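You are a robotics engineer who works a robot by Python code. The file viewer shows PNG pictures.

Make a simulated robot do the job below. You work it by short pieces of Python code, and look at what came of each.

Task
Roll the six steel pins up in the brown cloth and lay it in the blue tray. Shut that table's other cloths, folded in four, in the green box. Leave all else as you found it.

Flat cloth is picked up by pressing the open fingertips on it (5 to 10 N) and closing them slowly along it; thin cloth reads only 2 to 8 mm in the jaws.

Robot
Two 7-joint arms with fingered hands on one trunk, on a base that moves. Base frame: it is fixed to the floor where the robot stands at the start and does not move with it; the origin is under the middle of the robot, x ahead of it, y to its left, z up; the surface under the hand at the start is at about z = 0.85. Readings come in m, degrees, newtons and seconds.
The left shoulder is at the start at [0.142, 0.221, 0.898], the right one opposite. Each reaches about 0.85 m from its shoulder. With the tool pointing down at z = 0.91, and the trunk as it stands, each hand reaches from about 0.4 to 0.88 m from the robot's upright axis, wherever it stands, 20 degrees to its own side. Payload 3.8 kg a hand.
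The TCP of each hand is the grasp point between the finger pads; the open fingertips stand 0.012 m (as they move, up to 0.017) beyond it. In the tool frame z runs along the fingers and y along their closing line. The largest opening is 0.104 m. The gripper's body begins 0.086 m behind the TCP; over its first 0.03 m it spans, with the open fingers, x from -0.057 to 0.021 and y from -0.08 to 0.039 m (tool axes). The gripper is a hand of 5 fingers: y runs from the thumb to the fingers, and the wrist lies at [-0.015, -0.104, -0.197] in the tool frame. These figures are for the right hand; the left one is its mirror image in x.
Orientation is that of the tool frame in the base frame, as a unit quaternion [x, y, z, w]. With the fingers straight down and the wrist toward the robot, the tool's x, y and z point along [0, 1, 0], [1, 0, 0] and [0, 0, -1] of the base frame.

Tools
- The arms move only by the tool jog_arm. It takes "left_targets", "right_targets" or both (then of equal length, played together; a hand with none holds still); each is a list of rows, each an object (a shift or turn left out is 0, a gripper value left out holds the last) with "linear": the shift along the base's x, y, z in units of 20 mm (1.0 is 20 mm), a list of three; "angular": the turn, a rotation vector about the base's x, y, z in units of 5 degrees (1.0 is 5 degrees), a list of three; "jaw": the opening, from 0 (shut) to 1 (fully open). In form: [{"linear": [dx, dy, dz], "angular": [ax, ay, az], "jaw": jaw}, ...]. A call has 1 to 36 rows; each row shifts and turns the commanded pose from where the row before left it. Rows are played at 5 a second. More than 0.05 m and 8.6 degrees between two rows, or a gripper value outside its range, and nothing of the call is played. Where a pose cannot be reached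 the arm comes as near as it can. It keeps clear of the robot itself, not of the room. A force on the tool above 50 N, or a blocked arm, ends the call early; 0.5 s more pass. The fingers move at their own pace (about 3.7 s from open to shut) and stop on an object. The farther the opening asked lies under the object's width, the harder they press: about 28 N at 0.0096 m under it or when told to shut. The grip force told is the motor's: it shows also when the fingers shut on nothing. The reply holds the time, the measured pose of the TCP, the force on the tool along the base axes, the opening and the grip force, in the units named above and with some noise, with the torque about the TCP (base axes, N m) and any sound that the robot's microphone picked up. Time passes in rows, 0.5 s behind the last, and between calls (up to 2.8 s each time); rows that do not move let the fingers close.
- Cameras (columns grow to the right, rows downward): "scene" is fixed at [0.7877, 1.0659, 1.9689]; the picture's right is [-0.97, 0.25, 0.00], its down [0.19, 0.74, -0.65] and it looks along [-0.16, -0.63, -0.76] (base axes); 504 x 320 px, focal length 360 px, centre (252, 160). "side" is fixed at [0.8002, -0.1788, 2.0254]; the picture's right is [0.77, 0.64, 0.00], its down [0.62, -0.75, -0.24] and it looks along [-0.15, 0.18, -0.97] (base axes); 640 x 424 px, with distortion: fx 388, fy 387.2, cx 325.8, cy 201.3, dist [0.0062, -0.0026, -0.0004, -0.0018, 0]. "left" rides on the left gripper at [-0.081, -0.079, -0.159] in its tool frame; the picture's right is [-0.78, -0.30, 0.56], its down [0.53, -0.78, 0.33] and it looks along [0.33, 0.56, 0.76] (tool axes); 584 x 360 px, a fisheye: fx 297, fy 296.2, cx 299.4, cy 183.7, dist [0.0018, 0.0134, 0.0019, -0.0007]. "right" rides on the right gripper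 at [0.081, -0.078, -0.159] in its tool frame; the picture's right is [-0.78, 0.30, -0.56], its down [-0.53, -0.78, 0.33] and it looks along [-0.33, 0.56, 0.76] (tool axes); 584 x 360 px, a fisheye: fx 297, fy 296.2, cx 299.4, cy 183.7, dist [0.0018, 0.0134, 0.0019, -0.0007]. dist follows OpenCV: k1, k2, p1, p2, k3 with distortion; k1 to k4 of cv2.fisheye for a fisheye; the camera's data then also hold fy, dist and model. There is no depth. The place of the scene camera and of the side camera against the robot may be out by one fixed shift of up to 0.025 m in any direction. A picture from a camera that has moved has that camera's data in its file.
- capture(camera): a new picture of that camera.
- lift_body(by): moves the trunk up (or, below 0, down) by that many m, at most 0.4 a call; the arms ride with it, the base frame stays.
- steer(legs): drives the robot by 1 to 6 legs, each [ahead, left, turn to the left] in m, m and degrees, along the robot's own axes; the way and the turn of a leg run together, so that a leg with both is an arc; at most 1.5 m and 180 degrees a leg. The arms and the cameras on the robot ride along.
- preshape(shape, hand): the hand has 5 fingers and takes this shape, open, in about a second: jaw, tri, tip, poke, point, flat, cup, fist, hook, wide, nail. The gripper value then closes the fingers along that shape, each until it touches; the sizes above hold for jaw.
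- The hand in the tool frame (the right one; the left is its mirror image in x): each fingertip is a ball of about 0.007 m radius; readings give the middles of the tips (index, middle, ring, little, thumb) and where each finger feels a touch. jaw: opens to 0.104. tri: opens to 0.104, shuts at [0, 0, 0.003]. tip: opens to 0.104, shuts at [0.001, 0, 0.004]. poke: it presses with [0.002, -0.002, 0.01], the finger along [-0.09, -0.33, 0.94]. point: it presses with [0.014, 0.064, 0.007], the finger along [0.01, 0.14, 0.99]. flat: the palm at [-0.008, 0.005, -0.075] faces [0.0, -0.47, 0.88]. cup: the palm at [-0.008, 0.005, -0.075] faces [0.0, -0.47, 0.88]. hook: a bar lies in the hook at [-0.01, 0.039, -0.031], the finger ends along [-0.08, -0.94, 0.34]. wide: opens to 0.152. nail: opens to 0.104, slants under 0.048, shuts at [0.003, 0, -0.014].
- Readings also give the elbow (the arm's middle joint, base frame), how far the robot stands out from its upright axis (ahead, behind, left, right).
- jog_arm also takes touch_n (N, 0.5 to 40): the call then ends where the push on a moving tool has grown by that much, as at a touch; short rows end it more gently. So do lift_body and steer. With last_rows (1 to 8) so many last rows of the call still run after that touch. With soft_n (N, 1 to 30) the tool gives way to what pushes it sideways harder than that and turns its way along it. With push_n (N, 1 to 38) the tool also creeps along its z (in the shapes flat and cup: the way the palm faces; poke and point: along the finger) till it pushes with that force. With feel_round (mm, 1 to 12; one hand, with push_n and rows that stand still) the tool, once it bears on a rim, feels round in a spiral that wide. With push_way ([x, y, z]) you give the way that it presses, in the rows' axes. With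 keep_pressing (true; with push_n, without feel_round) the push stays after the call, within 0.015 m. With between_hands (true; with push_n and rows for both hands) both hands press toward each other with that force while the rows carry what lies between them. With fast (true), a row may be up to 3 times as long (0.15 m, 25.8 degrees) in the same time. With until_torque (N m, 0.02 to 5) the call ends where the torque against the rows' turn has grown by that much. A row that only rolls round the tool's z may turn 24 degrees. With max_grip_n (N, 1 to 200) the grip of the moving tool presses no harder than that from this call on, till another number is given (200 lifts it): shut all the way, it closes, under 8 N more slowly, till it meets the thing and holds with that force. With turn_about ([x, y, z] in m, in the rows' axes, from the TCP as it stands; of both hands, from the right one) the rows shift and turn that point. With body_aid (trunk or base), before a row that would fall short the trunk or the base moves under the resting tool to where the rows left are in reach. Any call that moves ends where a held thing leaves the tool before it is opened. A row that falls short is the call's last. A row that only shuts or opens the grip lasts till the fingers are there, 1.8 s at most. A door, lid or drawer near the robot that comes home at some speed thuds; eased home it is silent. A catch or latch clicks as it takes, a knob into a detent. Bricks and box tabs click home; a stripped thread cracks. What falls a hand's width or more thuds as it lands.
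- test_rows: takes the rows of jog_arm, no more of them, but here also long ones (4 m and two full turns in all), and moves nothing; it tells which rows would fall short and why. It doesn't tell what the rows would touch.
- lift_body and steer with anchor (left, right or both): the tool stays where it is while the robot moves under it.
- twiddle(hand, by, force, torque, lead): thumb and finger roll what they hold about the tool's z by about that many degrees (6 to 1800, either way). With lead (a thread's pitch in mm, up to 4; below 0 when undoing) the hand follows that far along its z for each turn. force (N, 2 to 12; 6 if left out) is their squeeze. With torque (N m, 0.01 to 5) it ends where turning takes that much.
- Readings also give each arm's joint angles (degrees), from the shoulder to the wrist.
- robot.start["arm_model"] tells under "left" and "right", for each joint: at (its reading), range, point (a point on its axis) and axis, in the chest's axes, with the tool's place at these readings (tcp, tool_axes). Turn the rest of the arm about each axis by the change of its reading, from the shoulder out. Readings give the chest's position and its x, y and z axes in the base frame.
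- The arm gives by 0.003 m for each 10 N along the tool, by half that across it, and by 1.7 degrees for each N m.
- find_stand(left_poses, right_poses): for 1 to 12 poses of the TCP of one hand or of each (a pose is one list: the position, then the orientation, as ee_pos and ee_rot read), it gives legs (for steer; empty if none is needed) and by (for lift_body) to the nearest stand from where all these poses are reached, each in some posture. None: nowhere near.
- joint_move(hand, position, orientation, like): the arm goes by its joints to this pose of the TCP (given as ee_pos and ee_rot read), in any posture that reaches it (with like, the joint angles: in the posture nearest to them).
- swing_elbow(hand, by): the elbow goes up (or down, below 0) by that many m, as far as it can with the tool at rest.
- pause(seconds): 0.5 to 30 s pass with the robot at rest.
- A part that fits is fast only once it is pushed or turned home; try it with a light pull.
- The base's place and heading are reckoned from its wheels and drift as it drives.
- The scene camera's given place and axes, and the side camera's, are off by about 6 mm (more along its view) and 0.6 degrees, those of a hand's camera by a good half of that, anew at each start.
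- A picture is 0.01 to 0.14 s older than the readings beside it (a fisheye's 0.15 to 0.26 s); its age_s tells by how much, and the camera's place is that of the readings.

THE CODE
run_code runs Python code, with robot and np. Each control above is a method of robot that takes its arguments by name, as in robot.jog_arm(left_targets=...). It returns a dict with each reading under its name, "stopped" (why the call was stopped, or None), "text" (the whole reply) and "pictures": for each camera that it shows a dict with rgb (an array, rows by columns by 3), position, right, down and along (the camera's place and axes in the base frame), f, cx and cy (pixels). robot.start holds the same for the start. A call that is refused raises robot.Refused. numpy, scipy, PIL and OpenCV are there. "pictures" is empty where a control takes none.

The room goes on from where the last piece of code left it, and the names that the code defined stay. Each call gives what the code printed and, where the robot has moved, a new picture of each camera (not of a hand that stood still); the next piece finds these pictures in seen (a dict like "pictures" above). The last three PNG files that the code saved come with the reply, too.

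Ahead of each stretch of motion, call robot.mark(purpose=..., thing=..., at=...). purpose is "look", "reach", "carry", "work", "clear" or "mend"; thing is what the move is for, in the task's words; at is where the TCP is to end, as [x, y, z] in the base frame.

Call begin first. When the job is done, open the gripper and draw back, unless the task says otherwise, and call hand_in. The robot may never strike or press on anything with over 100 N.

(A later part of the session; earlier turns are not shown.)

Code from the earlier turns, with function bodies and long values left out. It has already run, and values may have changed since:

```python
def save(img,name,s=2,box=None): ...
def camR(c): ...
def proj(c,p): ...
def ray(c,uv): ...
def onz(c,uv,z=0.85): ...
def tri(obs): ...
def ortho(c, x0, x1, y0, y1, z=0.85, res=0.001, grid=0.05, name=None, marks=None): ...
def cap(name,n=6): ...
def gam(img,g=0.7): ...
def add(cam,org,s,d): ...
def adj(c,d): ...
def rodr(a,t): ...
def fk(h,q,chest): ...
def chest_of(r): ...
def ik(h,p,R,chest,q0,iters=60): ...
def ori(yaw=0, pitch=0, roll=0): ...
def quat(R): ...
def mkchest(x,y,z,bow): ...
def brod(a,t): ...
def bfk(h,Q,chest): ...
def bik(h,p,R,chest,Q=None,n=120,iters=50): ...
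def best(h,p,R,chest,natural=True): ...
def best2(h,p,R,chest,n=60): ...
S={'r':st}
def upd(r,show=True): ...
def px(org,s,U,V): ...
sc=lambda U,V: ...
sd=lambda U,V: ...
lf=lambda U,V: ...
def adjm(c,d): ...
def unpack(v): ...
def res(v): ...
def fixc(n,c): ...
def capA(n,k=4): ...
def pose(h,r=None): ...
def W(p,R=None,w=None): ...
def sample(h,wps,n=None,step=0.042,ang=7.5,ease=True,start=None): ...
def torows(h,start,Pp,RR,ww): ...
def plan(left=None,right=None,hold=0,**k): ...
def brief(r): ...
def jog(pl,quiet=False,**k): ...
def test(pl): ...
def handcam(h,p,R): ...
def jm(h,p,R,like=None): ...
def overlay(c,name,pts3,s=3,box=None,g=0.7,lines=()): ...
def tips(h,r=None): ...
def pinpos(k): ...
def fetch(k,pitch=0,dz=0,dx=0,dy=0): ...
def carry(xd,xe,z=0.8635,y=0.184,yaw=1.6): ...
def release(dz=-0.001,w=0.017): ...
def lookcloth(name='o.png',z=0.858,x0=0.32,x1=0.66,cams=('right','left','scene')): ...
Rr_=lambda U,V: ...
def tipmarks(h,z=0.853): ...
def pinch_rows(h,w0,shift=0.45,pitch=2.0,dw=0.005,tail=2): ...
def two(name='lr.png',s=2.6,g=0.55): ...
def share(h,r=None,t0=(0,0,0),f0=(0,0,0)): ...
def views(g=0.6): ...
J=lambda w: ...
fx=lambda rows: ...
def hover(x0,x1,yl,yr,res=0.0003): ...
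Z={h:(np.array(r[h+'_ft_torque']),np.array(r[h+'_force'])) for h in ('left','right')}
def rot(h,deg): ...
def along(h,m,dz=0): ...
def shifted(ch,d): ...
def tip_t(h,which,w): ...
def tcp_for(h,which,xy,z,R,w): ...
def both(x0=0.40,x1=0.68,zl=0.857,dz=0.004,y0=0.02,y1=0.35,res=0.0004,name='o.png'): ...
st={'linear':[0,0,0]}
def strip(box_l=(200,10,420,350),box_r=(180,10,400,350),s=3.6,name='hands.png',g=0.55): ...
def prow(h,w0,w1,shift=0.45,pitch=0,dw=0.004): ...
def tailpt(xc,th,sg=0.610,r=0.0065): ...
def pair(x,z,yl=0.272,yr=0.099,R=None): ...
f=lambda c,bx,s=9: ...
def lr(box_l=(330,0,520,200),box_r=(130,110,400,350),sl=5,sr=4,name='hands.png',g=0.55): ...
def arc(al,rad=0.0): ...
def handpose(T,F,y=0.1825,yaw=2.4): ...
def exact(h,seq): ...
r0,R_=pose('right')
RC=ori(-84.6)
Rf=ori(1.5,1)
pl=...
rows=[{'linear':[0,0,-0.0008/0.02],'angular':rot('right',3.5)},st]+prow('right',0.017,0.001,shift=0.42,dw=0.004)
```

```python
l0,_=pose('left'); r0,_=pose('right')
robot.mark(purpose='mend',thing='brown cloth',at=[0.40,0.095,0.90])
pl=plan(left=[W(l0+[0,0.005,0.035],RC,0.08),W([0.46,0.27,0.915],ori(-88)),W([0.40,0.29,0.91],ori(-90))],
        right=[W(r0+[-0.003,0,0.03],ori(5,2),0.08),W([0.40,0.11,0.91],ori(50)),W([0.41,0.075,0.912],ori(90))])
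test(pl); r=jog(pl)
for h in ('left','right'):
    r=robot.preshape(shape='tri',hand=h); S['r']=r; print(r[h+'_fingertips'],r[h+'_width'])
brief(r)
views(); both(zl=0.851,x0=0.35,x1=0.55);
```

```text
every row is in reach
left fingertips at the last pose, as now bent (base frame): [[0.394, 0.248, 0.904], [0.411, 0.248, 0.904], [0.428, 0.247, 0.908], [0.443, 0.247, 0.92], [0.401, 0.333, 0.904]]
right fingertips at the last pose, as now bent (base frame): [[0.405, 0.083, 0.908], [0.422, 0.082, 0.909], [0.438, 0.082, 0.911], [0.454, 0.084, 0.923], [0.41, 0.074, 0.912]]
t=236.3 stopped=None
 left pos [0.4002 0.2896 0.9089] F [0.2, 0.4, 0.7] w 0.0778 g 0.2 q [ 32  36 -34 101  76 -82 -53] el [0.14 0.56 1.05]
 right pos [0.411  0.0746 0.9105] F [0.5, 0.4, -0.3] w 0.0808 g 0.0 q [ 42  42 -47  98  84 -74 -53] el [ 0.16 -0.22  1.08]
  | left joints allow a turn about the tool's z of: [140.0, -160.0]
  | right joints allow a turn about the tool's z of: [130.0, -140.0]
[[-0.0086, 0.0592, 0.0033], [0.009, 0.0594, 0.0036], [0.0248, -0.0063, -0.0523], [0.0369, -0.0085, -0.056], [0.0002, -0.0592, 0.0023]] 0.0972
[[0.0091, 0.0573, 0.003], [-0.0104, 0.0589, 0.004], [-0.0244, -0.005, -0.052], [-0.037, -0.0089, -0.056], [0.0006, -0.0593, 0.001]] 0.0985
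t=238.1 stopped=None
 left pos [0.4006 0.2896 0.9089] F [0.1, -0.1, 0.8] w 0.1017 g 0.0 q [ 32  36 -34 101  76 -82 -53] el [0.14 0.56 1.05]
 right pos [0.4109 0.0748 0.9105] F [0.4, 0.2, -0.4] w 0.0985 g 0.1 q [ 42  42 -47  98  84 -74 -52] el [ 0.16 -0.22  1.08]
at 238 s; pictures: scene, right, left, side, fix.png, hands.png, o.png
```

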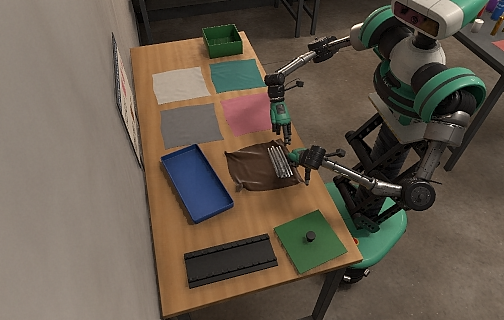

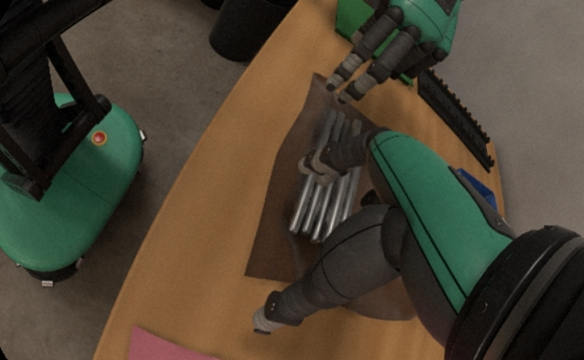

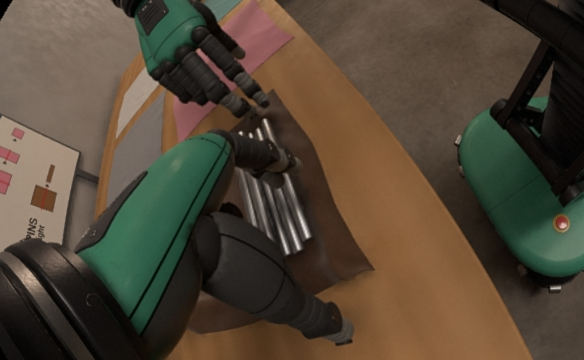

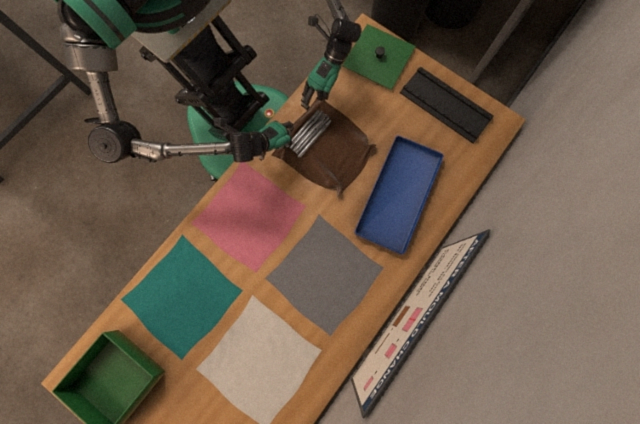

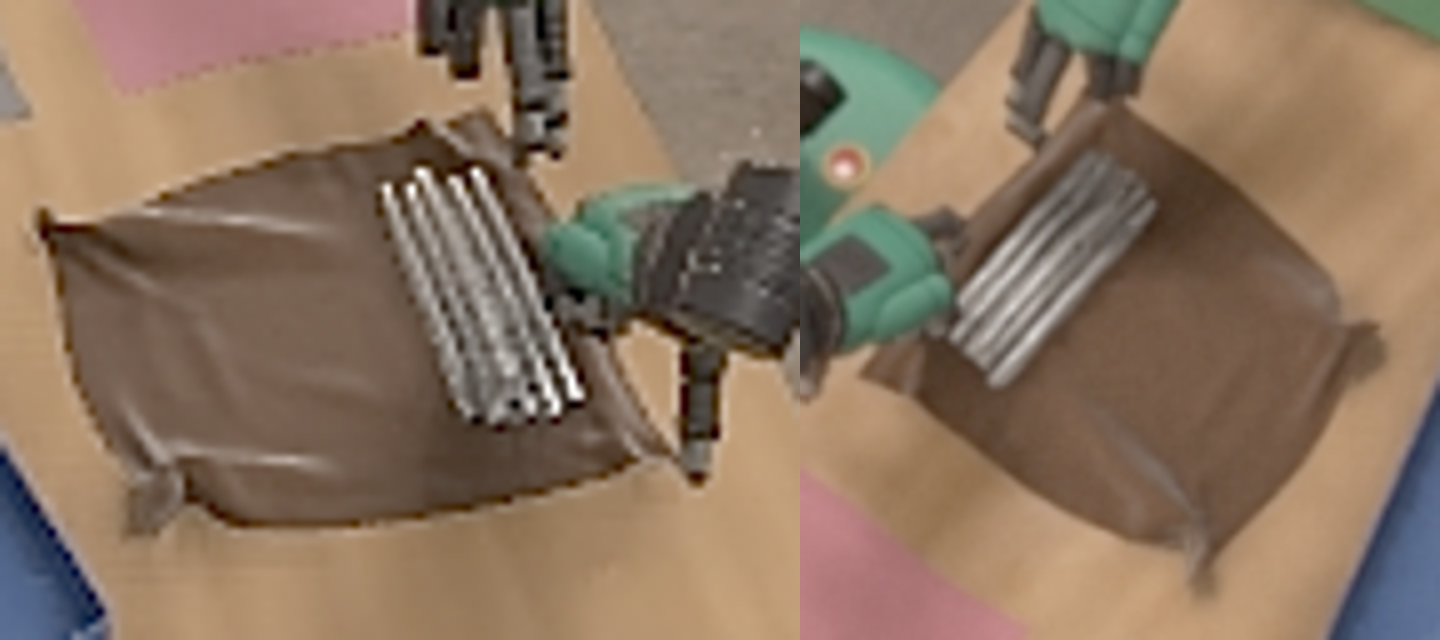

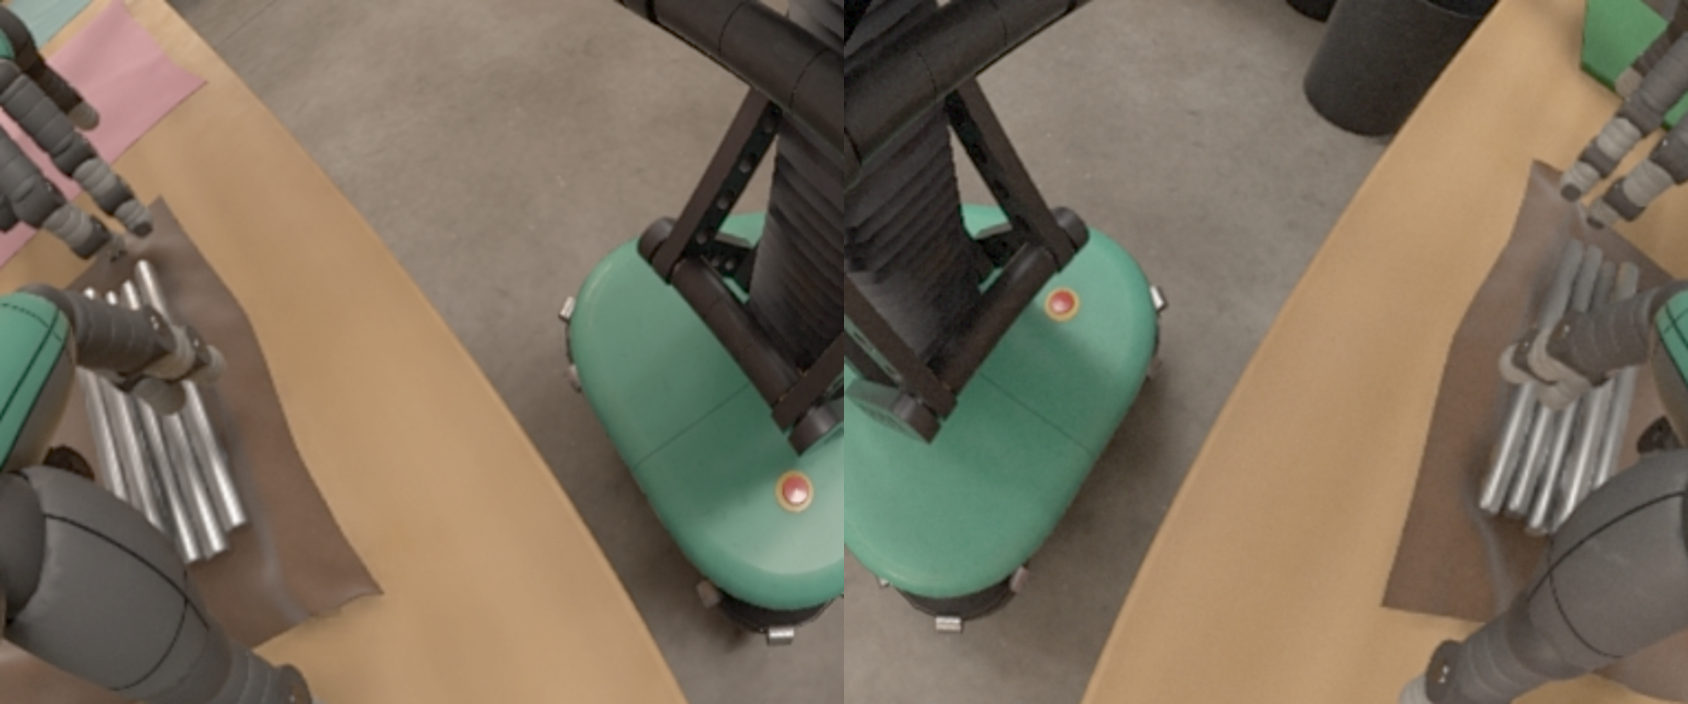

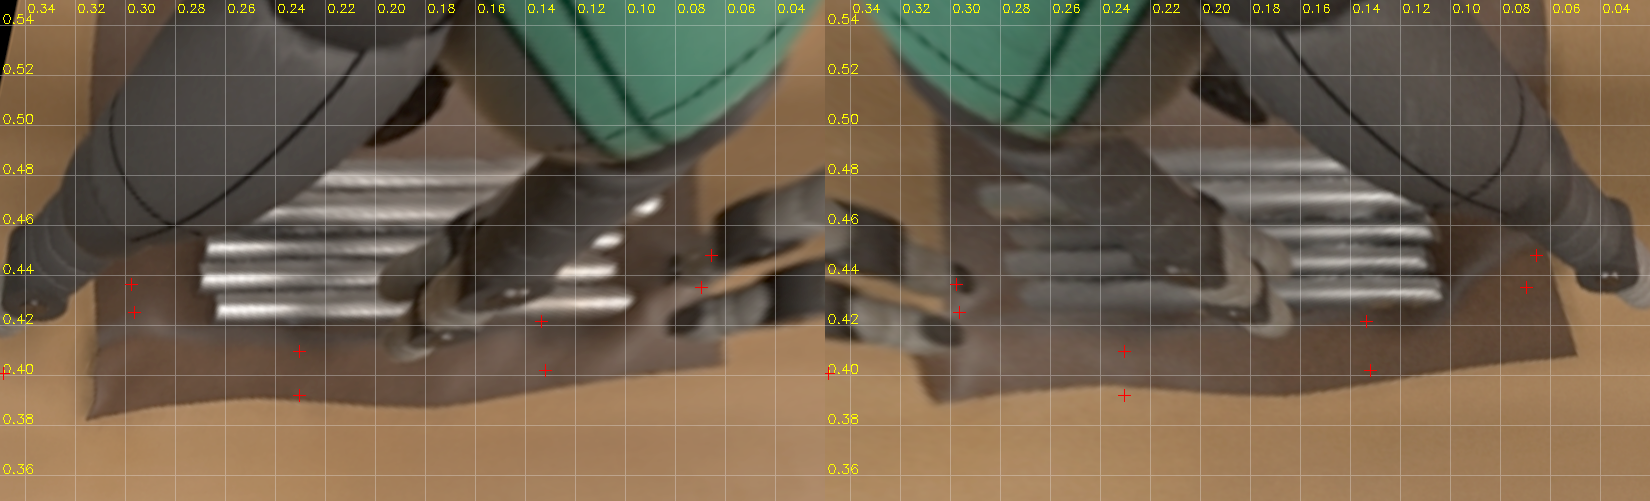

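```python
for h in ('left','right'): Z[h]=(np.array(S['r'][h+'_ft_torque']),np.array(S['r'][h+'_force']))
RL3,RR3=ori(-82,0.7),ori(99,0.7)
robot.mark(purpose='reach',thing='brown cloth',at=[0.397,0.278,0.861])
pl=plan(left=[W([0.396,0.280,0.885],RL3,0.04),W([0.397,0.278,0.8625],RL3)],right=[W([0.410,0.086,0.889],RR3,0.04),W([0.4115,0.088,0.8665],RR3)],n=9)
r=jog(pl)
r=jog(dict(left_targets=[st]*3,right_targets=[st]*3),push_n=9)
for h in ('left','right'): share(h,t0=Z[h][0],f0=Z[h][1]); print(tips(h)[[0,1,4]].round(4))
strip((220,130,420,340),(170,130,370,340),s=4.2);
```

```text
t=240.5 stopped=None
 left pos [0.3968 0.2787 0.8621] F [0.4, 0.0, 1.2] w 0.0404 g 0.1 q [ 26  36 -35 100  70 -73 -49] el [0.12 0.56 1.03]
 right pos [0.4116 0.0886 0.8665] F [0.1, 0.2, 0.1] w 0.0393 g 0.0 q [ 42  36 -50  88  85 -76 -66] el [ 0.17 -0.19  1.07]
  | left joints allow a turn about the tool's z of: [150.0, -160.0]
  | right joints allow a turn about the tool's z of: [170.0, -130.0]
t=241.6 stopped=None
 left pos [0.3968 0.2783 0.8599] F [0.4, 0.6, 10.3] w 0.0398 g 0.0 q [ 27  35 -36 100  70 -73 -49] el [0.12 0.56 1.03]
 right pos [0.4115 0.0889 0.8653] F [0.5, -0.1, 9.5] w 0.0402 g 0.0 q [ 42  36 -50  88  85 -76 -66] el [ 0.17 -0.19  1.07]
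  | left_mean force: [0.53, 0.17, 5.74]
  | right_mean force: [0.38, -0.23, 7.43]
  | left joints allow a turn about the tool's z of: [150.0, -160.0]
  | right joints allow a turn about the tool's z of: [170.0, -130.0]
left F [0.4 0.3 4.9] centre of push x -0.0046 y -0.0307 thumb share 1.06 tips z [ 0.004   0.0047 -0.0545  0.0031] y [ 0.0263  0.0268 -0.0272]
[[0.392  0.2511 0.856 ]
 [0.4094 0.253  0.8554]
 [0.3924 0.3051 0.8566]]
right F [-0.  -0.4  7.8] centre of push x 0.0004 y -0.0079 thumb share 0.63 tips z [ 0.0039  0.0038 -0.0555  0.0024] y [ 0.027   0.0272 -0.0284]
[[0.3986 0.1142 0.8616]
 [0.4161 0.1172 0.8617]
 [0.4157 0.0608 0.8627]]
at 242 s; pictures: scene, right, left, side, hands.png
```

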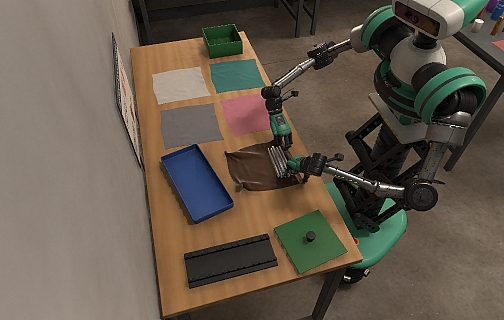

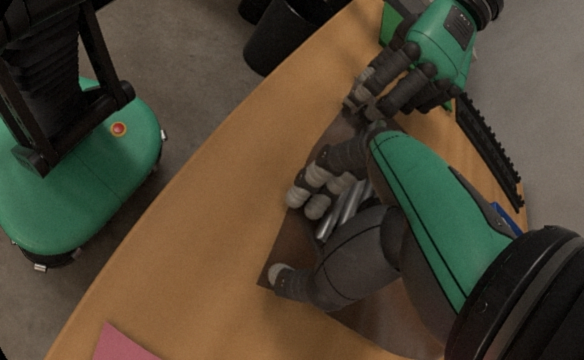

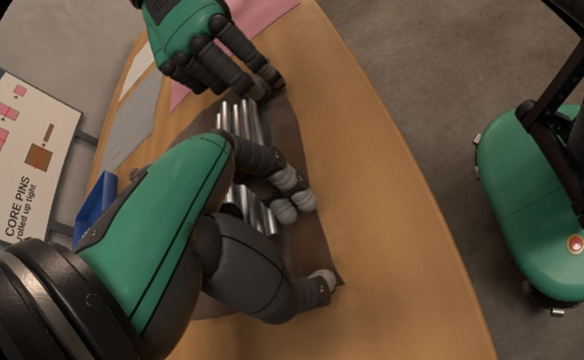

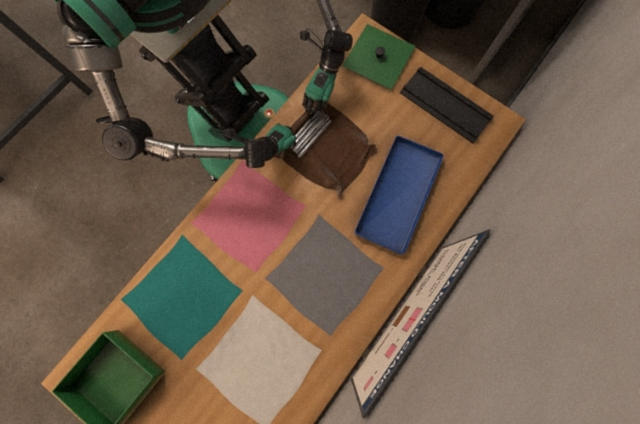

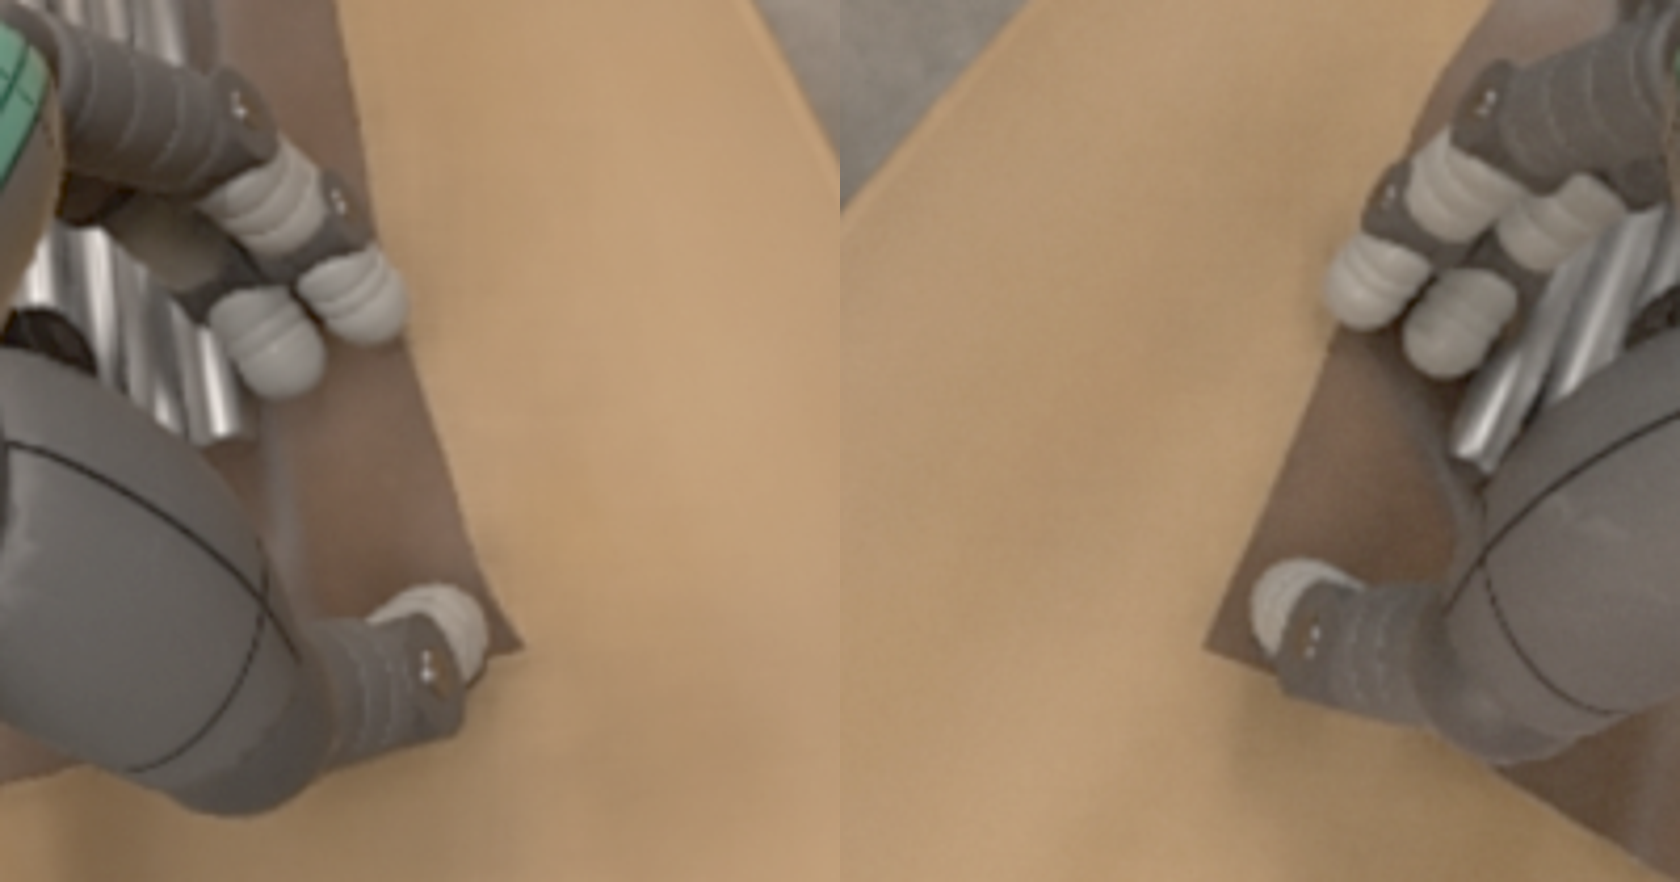

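```python
robot.mark(purpose='work',thing='brown cloth',at=[0.399,0.267,0.860])
r=jog(dict(left_targets=prow('left',0.04,0.016,pitch=-0.7),right_targets=prow('right',0.04,0.016)),push_n=9,max_grip_n=13)
for h in ('left','right'): share(h,t0=Z[h][0],f0=Z[h][1]); print(tips(h)[[0,1,4]].round(4))
strip((240,150,400,320),(190,150,350,320),s=5.2);
```

```text
t=243.4 stopped=None
 left pos [0.3979 0.2656 0.8577] F [0.0, -2.4, 9.6] w 0.0139 g 3.3 q [ 27  34 -37  99  69 -73 -48] el [0.12 0.55 1.03]
 right pos [0.4091 0.1017 0.8636] F [0.2, 2.6, 9.5] w 0.0122 g 3.1 q [ 42  34 -50  88  84 -75 -65] el [ 0.17 -0.19  1.06]
  | left joints allow a turn about the tool's z of: [150.0, -160.0]
  | right joints allow a turn about the tool's z of: [170.0, -130.0]
left F [-0.1 -2.3  8.8] centre of push x -0.0164 y 0.0108 thumb share -0.01 tips z [ 0.0028  0.0016 -0.0643  0.0002] y [ 0.0113  0.01   -0.0054]
[[0.3908 0.2532 0.855 ]
 [0.4077 0.2568 0.8562]
 [0.3963 0.2708 0.8574]]
right F [-0.2  2.4  9.9] centre of push x 0.0057 y 0.0073 thumb share 0.13 tips z [ 0.0023  0.0022 -0.0649  0.0001] y [ 0.0087  0.0099 -0.0061]
[[0.3995 0.109  0.8614]
 [0.4168 0.113  0.8616]
 [0.4092 0.0955 0.8634]]
at 244 s; pictures: scene, right, left, side, hands.png
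```

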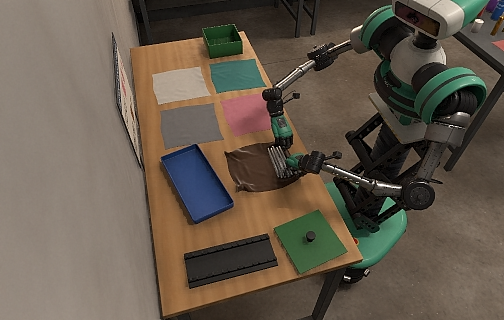

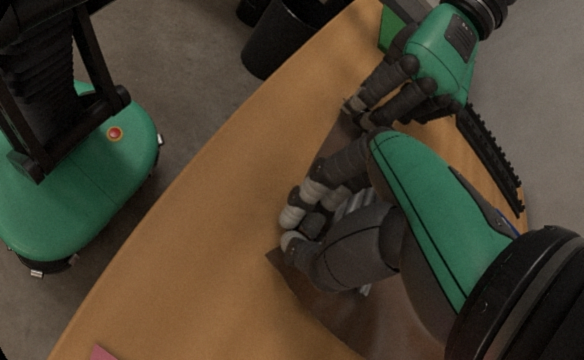

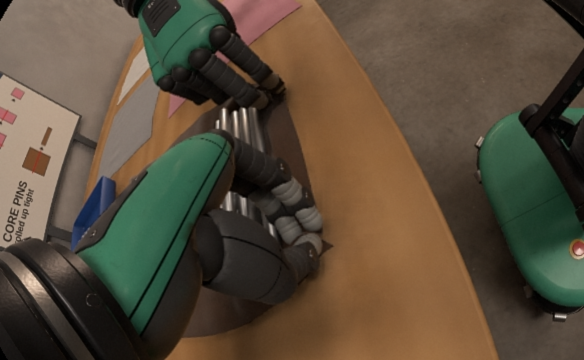

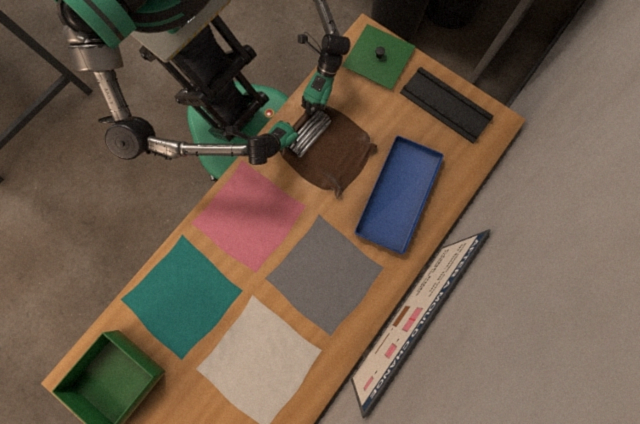

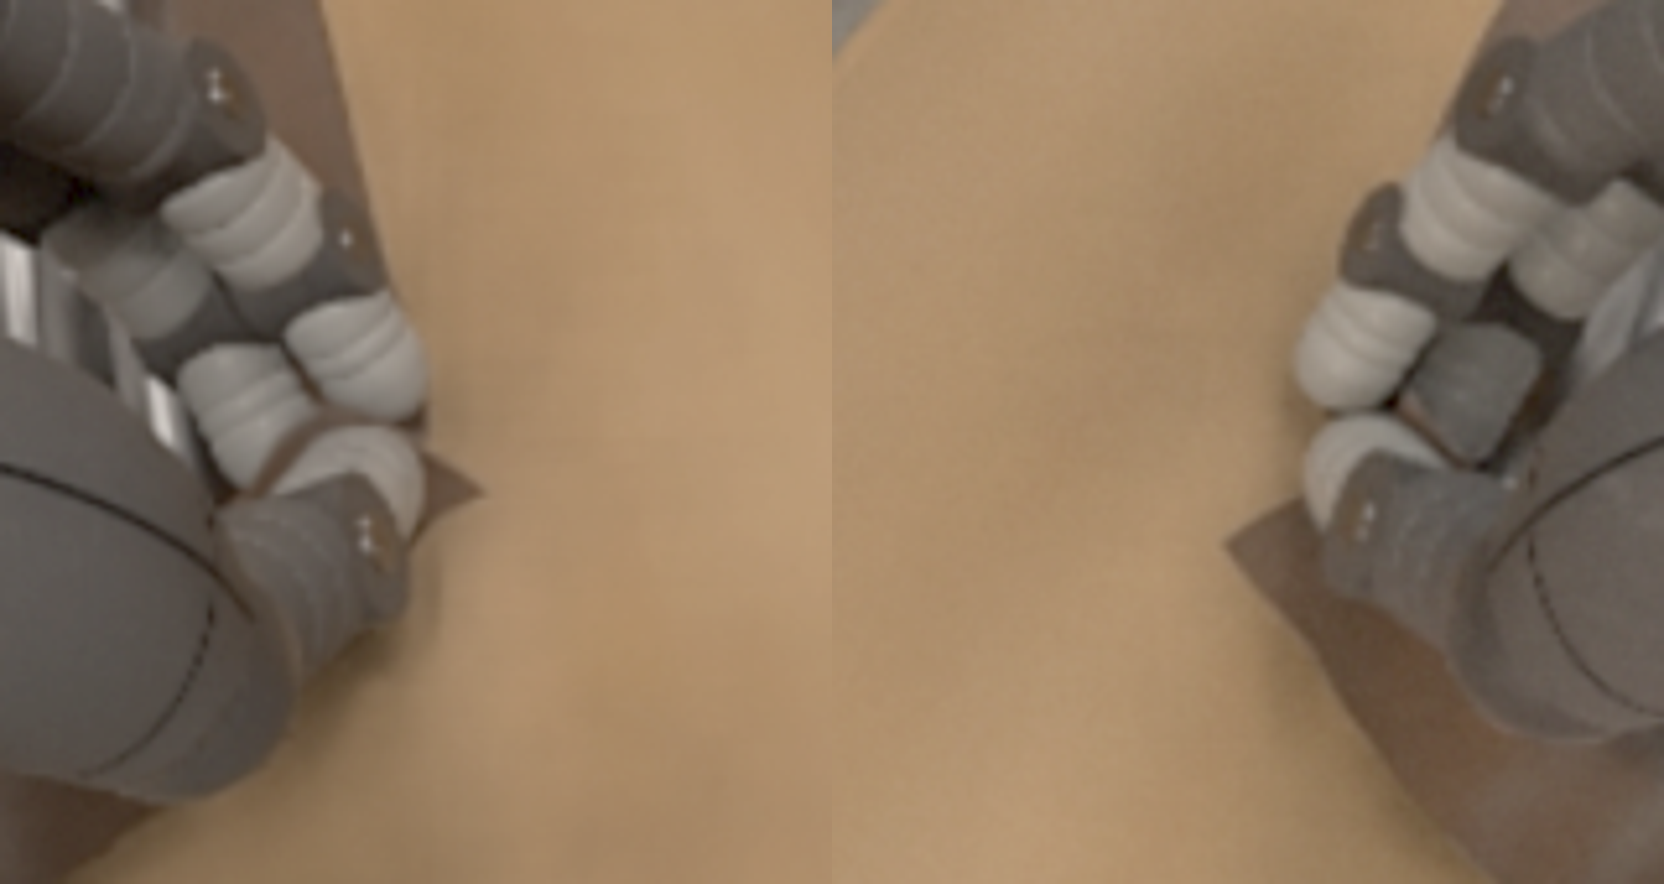

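```python
rows=[{'linear':[0,0,0],'jaw':0.0},st]
r=jog(dict(left_targets=rows,right_targets=rows),push_n=4,max_grip_n=15)
for h in ('left','right'): print(r[h+'_fingertips'])
views(); strip((240,20,400,320),(190,20,400,320),s=4.4);
```

```text
t=244.8 stopped=None
 left pos [0.3989 0.2663 0.8585] F [0.1, -2.6, 5.0] w 0.0083 g 14.8 q [ 27  34 -37  99  68 -73 -48] el [0.12 0.55 1.03]
 right pos [0.4093 0.1018 0.8641] F [1.0, 4.5, 4.4] w 0.0058 g 15.3 q [ 42  34 -50  88  84 -75 -65] el [ 0.17 -0.19  1.06]
  | left_mean force: [0.78, -2.52, 4.85]
  | right_mean force: [0.68, 4.3, 5.01]
  | left joints allow a turn about the tool's z of: [150.0, -160.0]
  | right joints allow a turn about the tool's z of: [170.0, -130.0]
[[-0.0089, 0.01, 0.0027], [0.009, 0.007, 0.0016], [0.0243, -0.0035, -0.0648], [0.0369, -0.006, -0.0708], [-0.0006, -0.0028, 0.0004]]
[[0.0078, 0.0057, 0.0027], [-0.0089, 0.0087, 0.0037], [-0.0251, -0.0054, -0.0649], [-0.0374, -0.0053, -0.0697], [0.0022, -0.0008, -0.0001]]
at 245 s; pictures: scene, right, left, side, fix.png, hands.png
```

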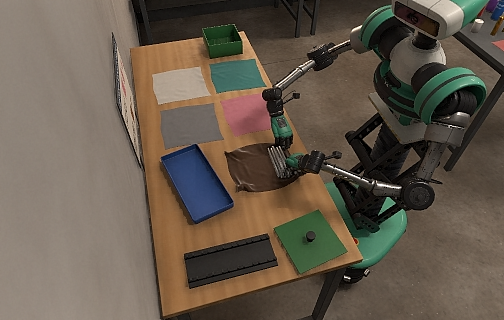

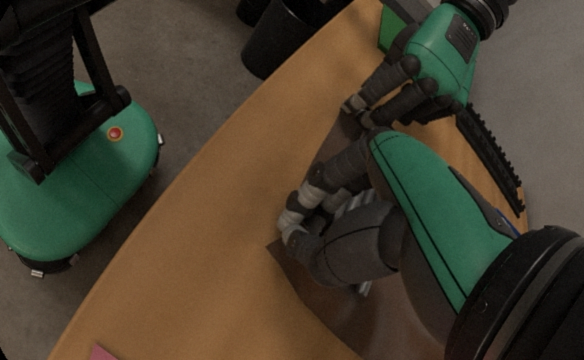

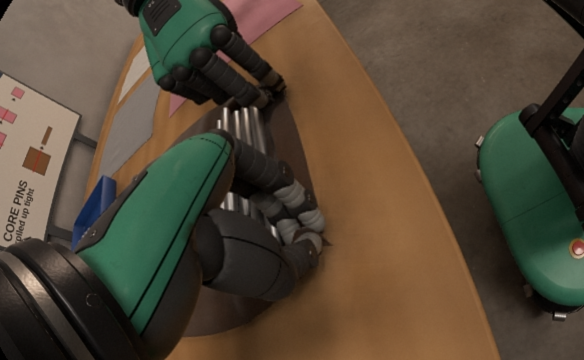

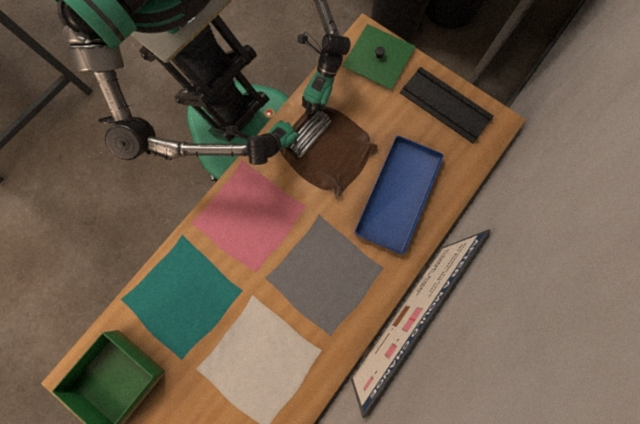

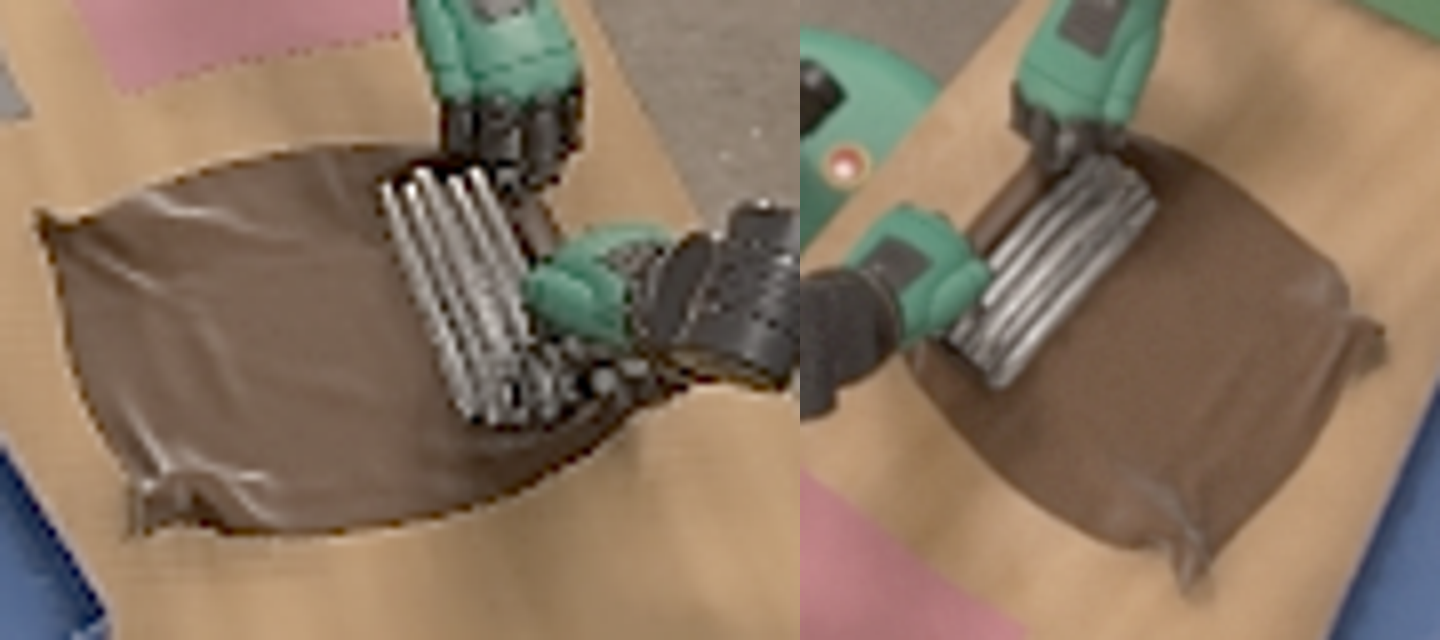

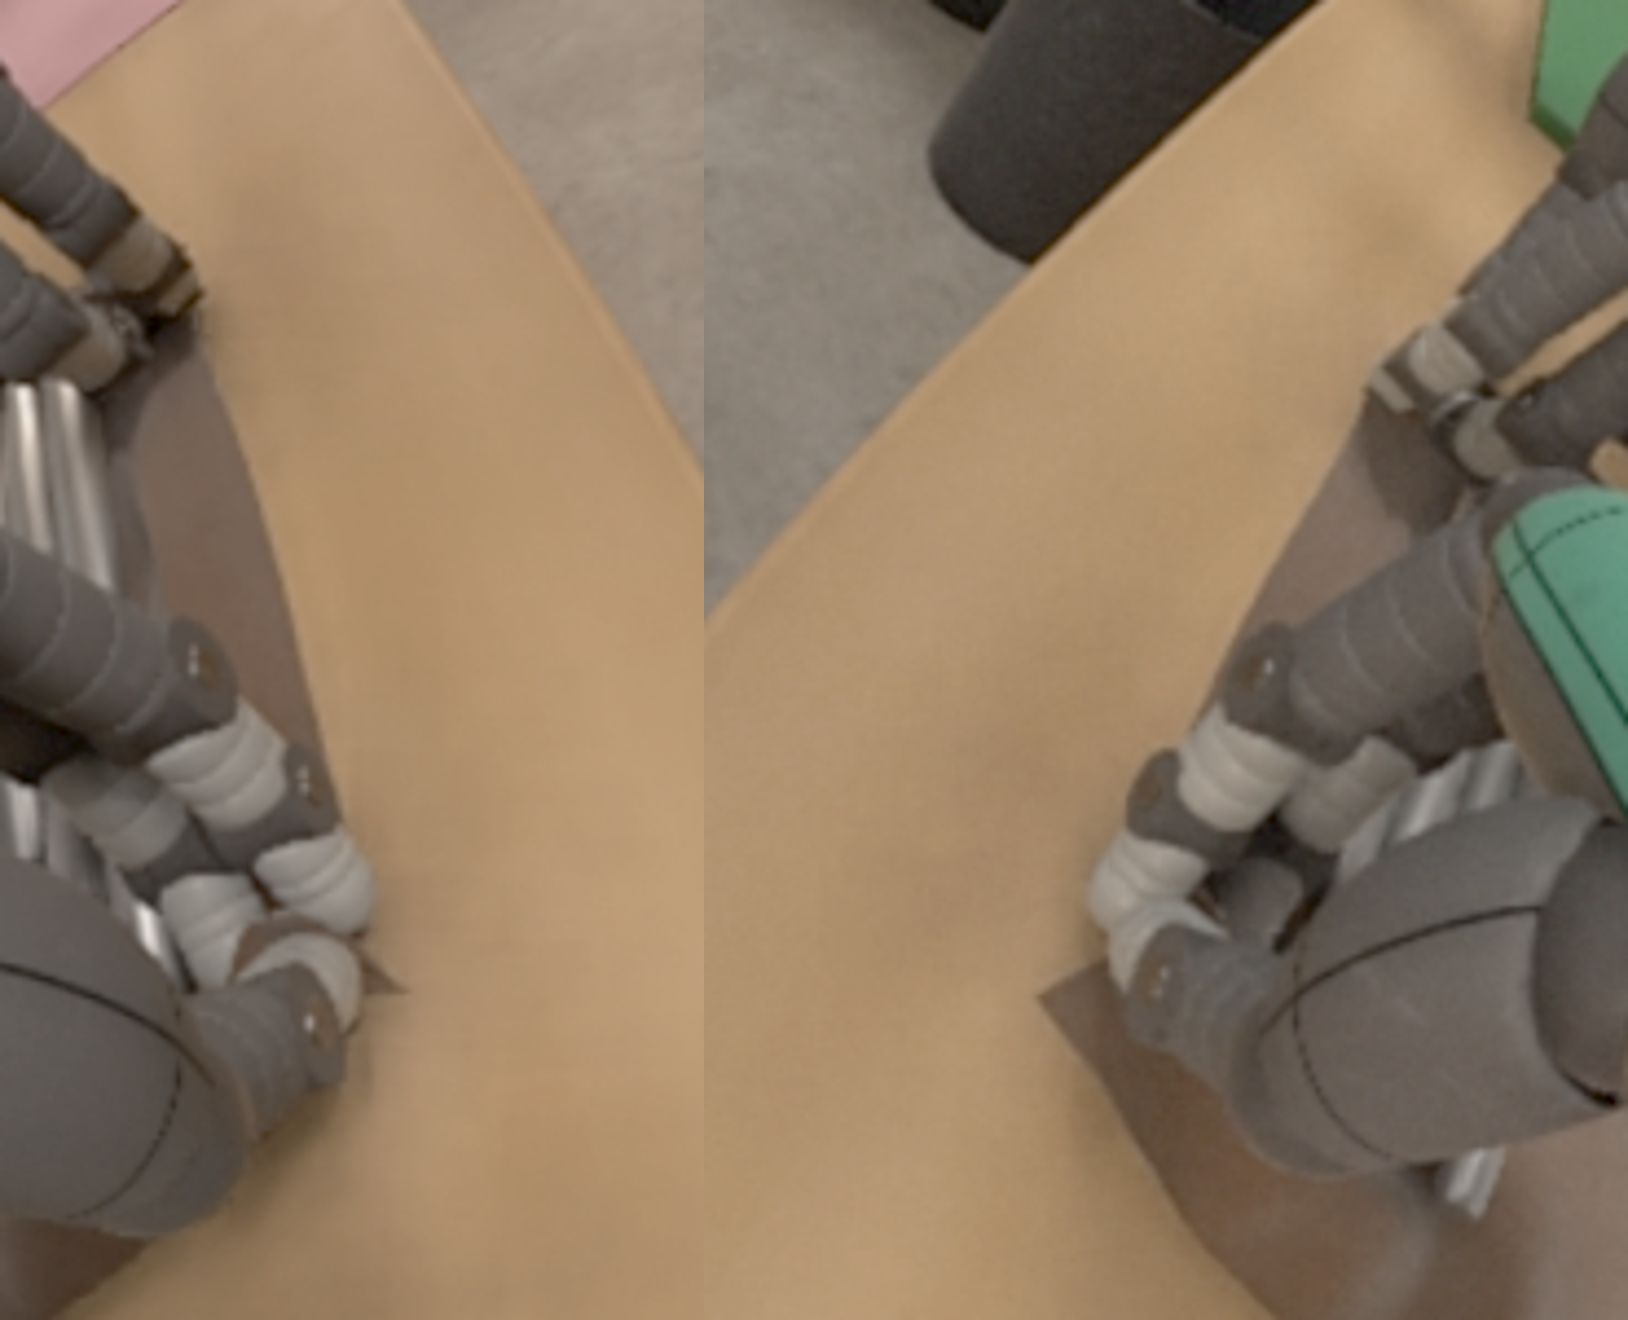

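```python
rows=[{'linear':[0.002/0.02,0,0.006/0.02]},{'linear':[0.003/0.02,0,0.007/0.02]},st]
r=jog(dict(left_targets=rows,right_targets=rows))
for h in ('left','right'): print(r[h+'_fingertips'])
views(); strip((240,20,400,320),(190,20,400,320),s=4.4);
```

```text
t=245.9 stopped=None
 left pos [0.4032 0.2673 0.8688] F [0.0, -0.1, 0.1] w 0.0054 g 15.2 q [ 29  34 -36  99  69 -74 -47] el [0.13 0.55 1.03]
 right pos [0.4142 0.0992 0.8741] F [0.3, 0.6, -0.3] w 0.0054 g 15.1 q [ 44  34 -50  88  84 -76 -64] el [ 0.17 -0.19  1.07]
  | left joints allow a turn about the tool's z of: [150.0, -150.0]
  | right joints allow a turn about the tool's z of: [170.0, -130.0]
[[-0.0082, 0.0097, 0.005], [0.009, 0.007, 0.0016], [0.0243, -0.0035, -0.0648], [0.0366, -0.0065, -0.0715], [-0.0015, -0.0029, 0.0011]]
[[0.0092, 0.0059, 0.0021], [-0.0076, 0.0073, 0.0025], [-0.0249, -0.0031, -0.065], [-0.0374, -0.0053, -0.0697], [0.0019, -0.0017, -0.0006]]
at 246 s; pictures: scene, right, left, side, fix.png, hands.png
```

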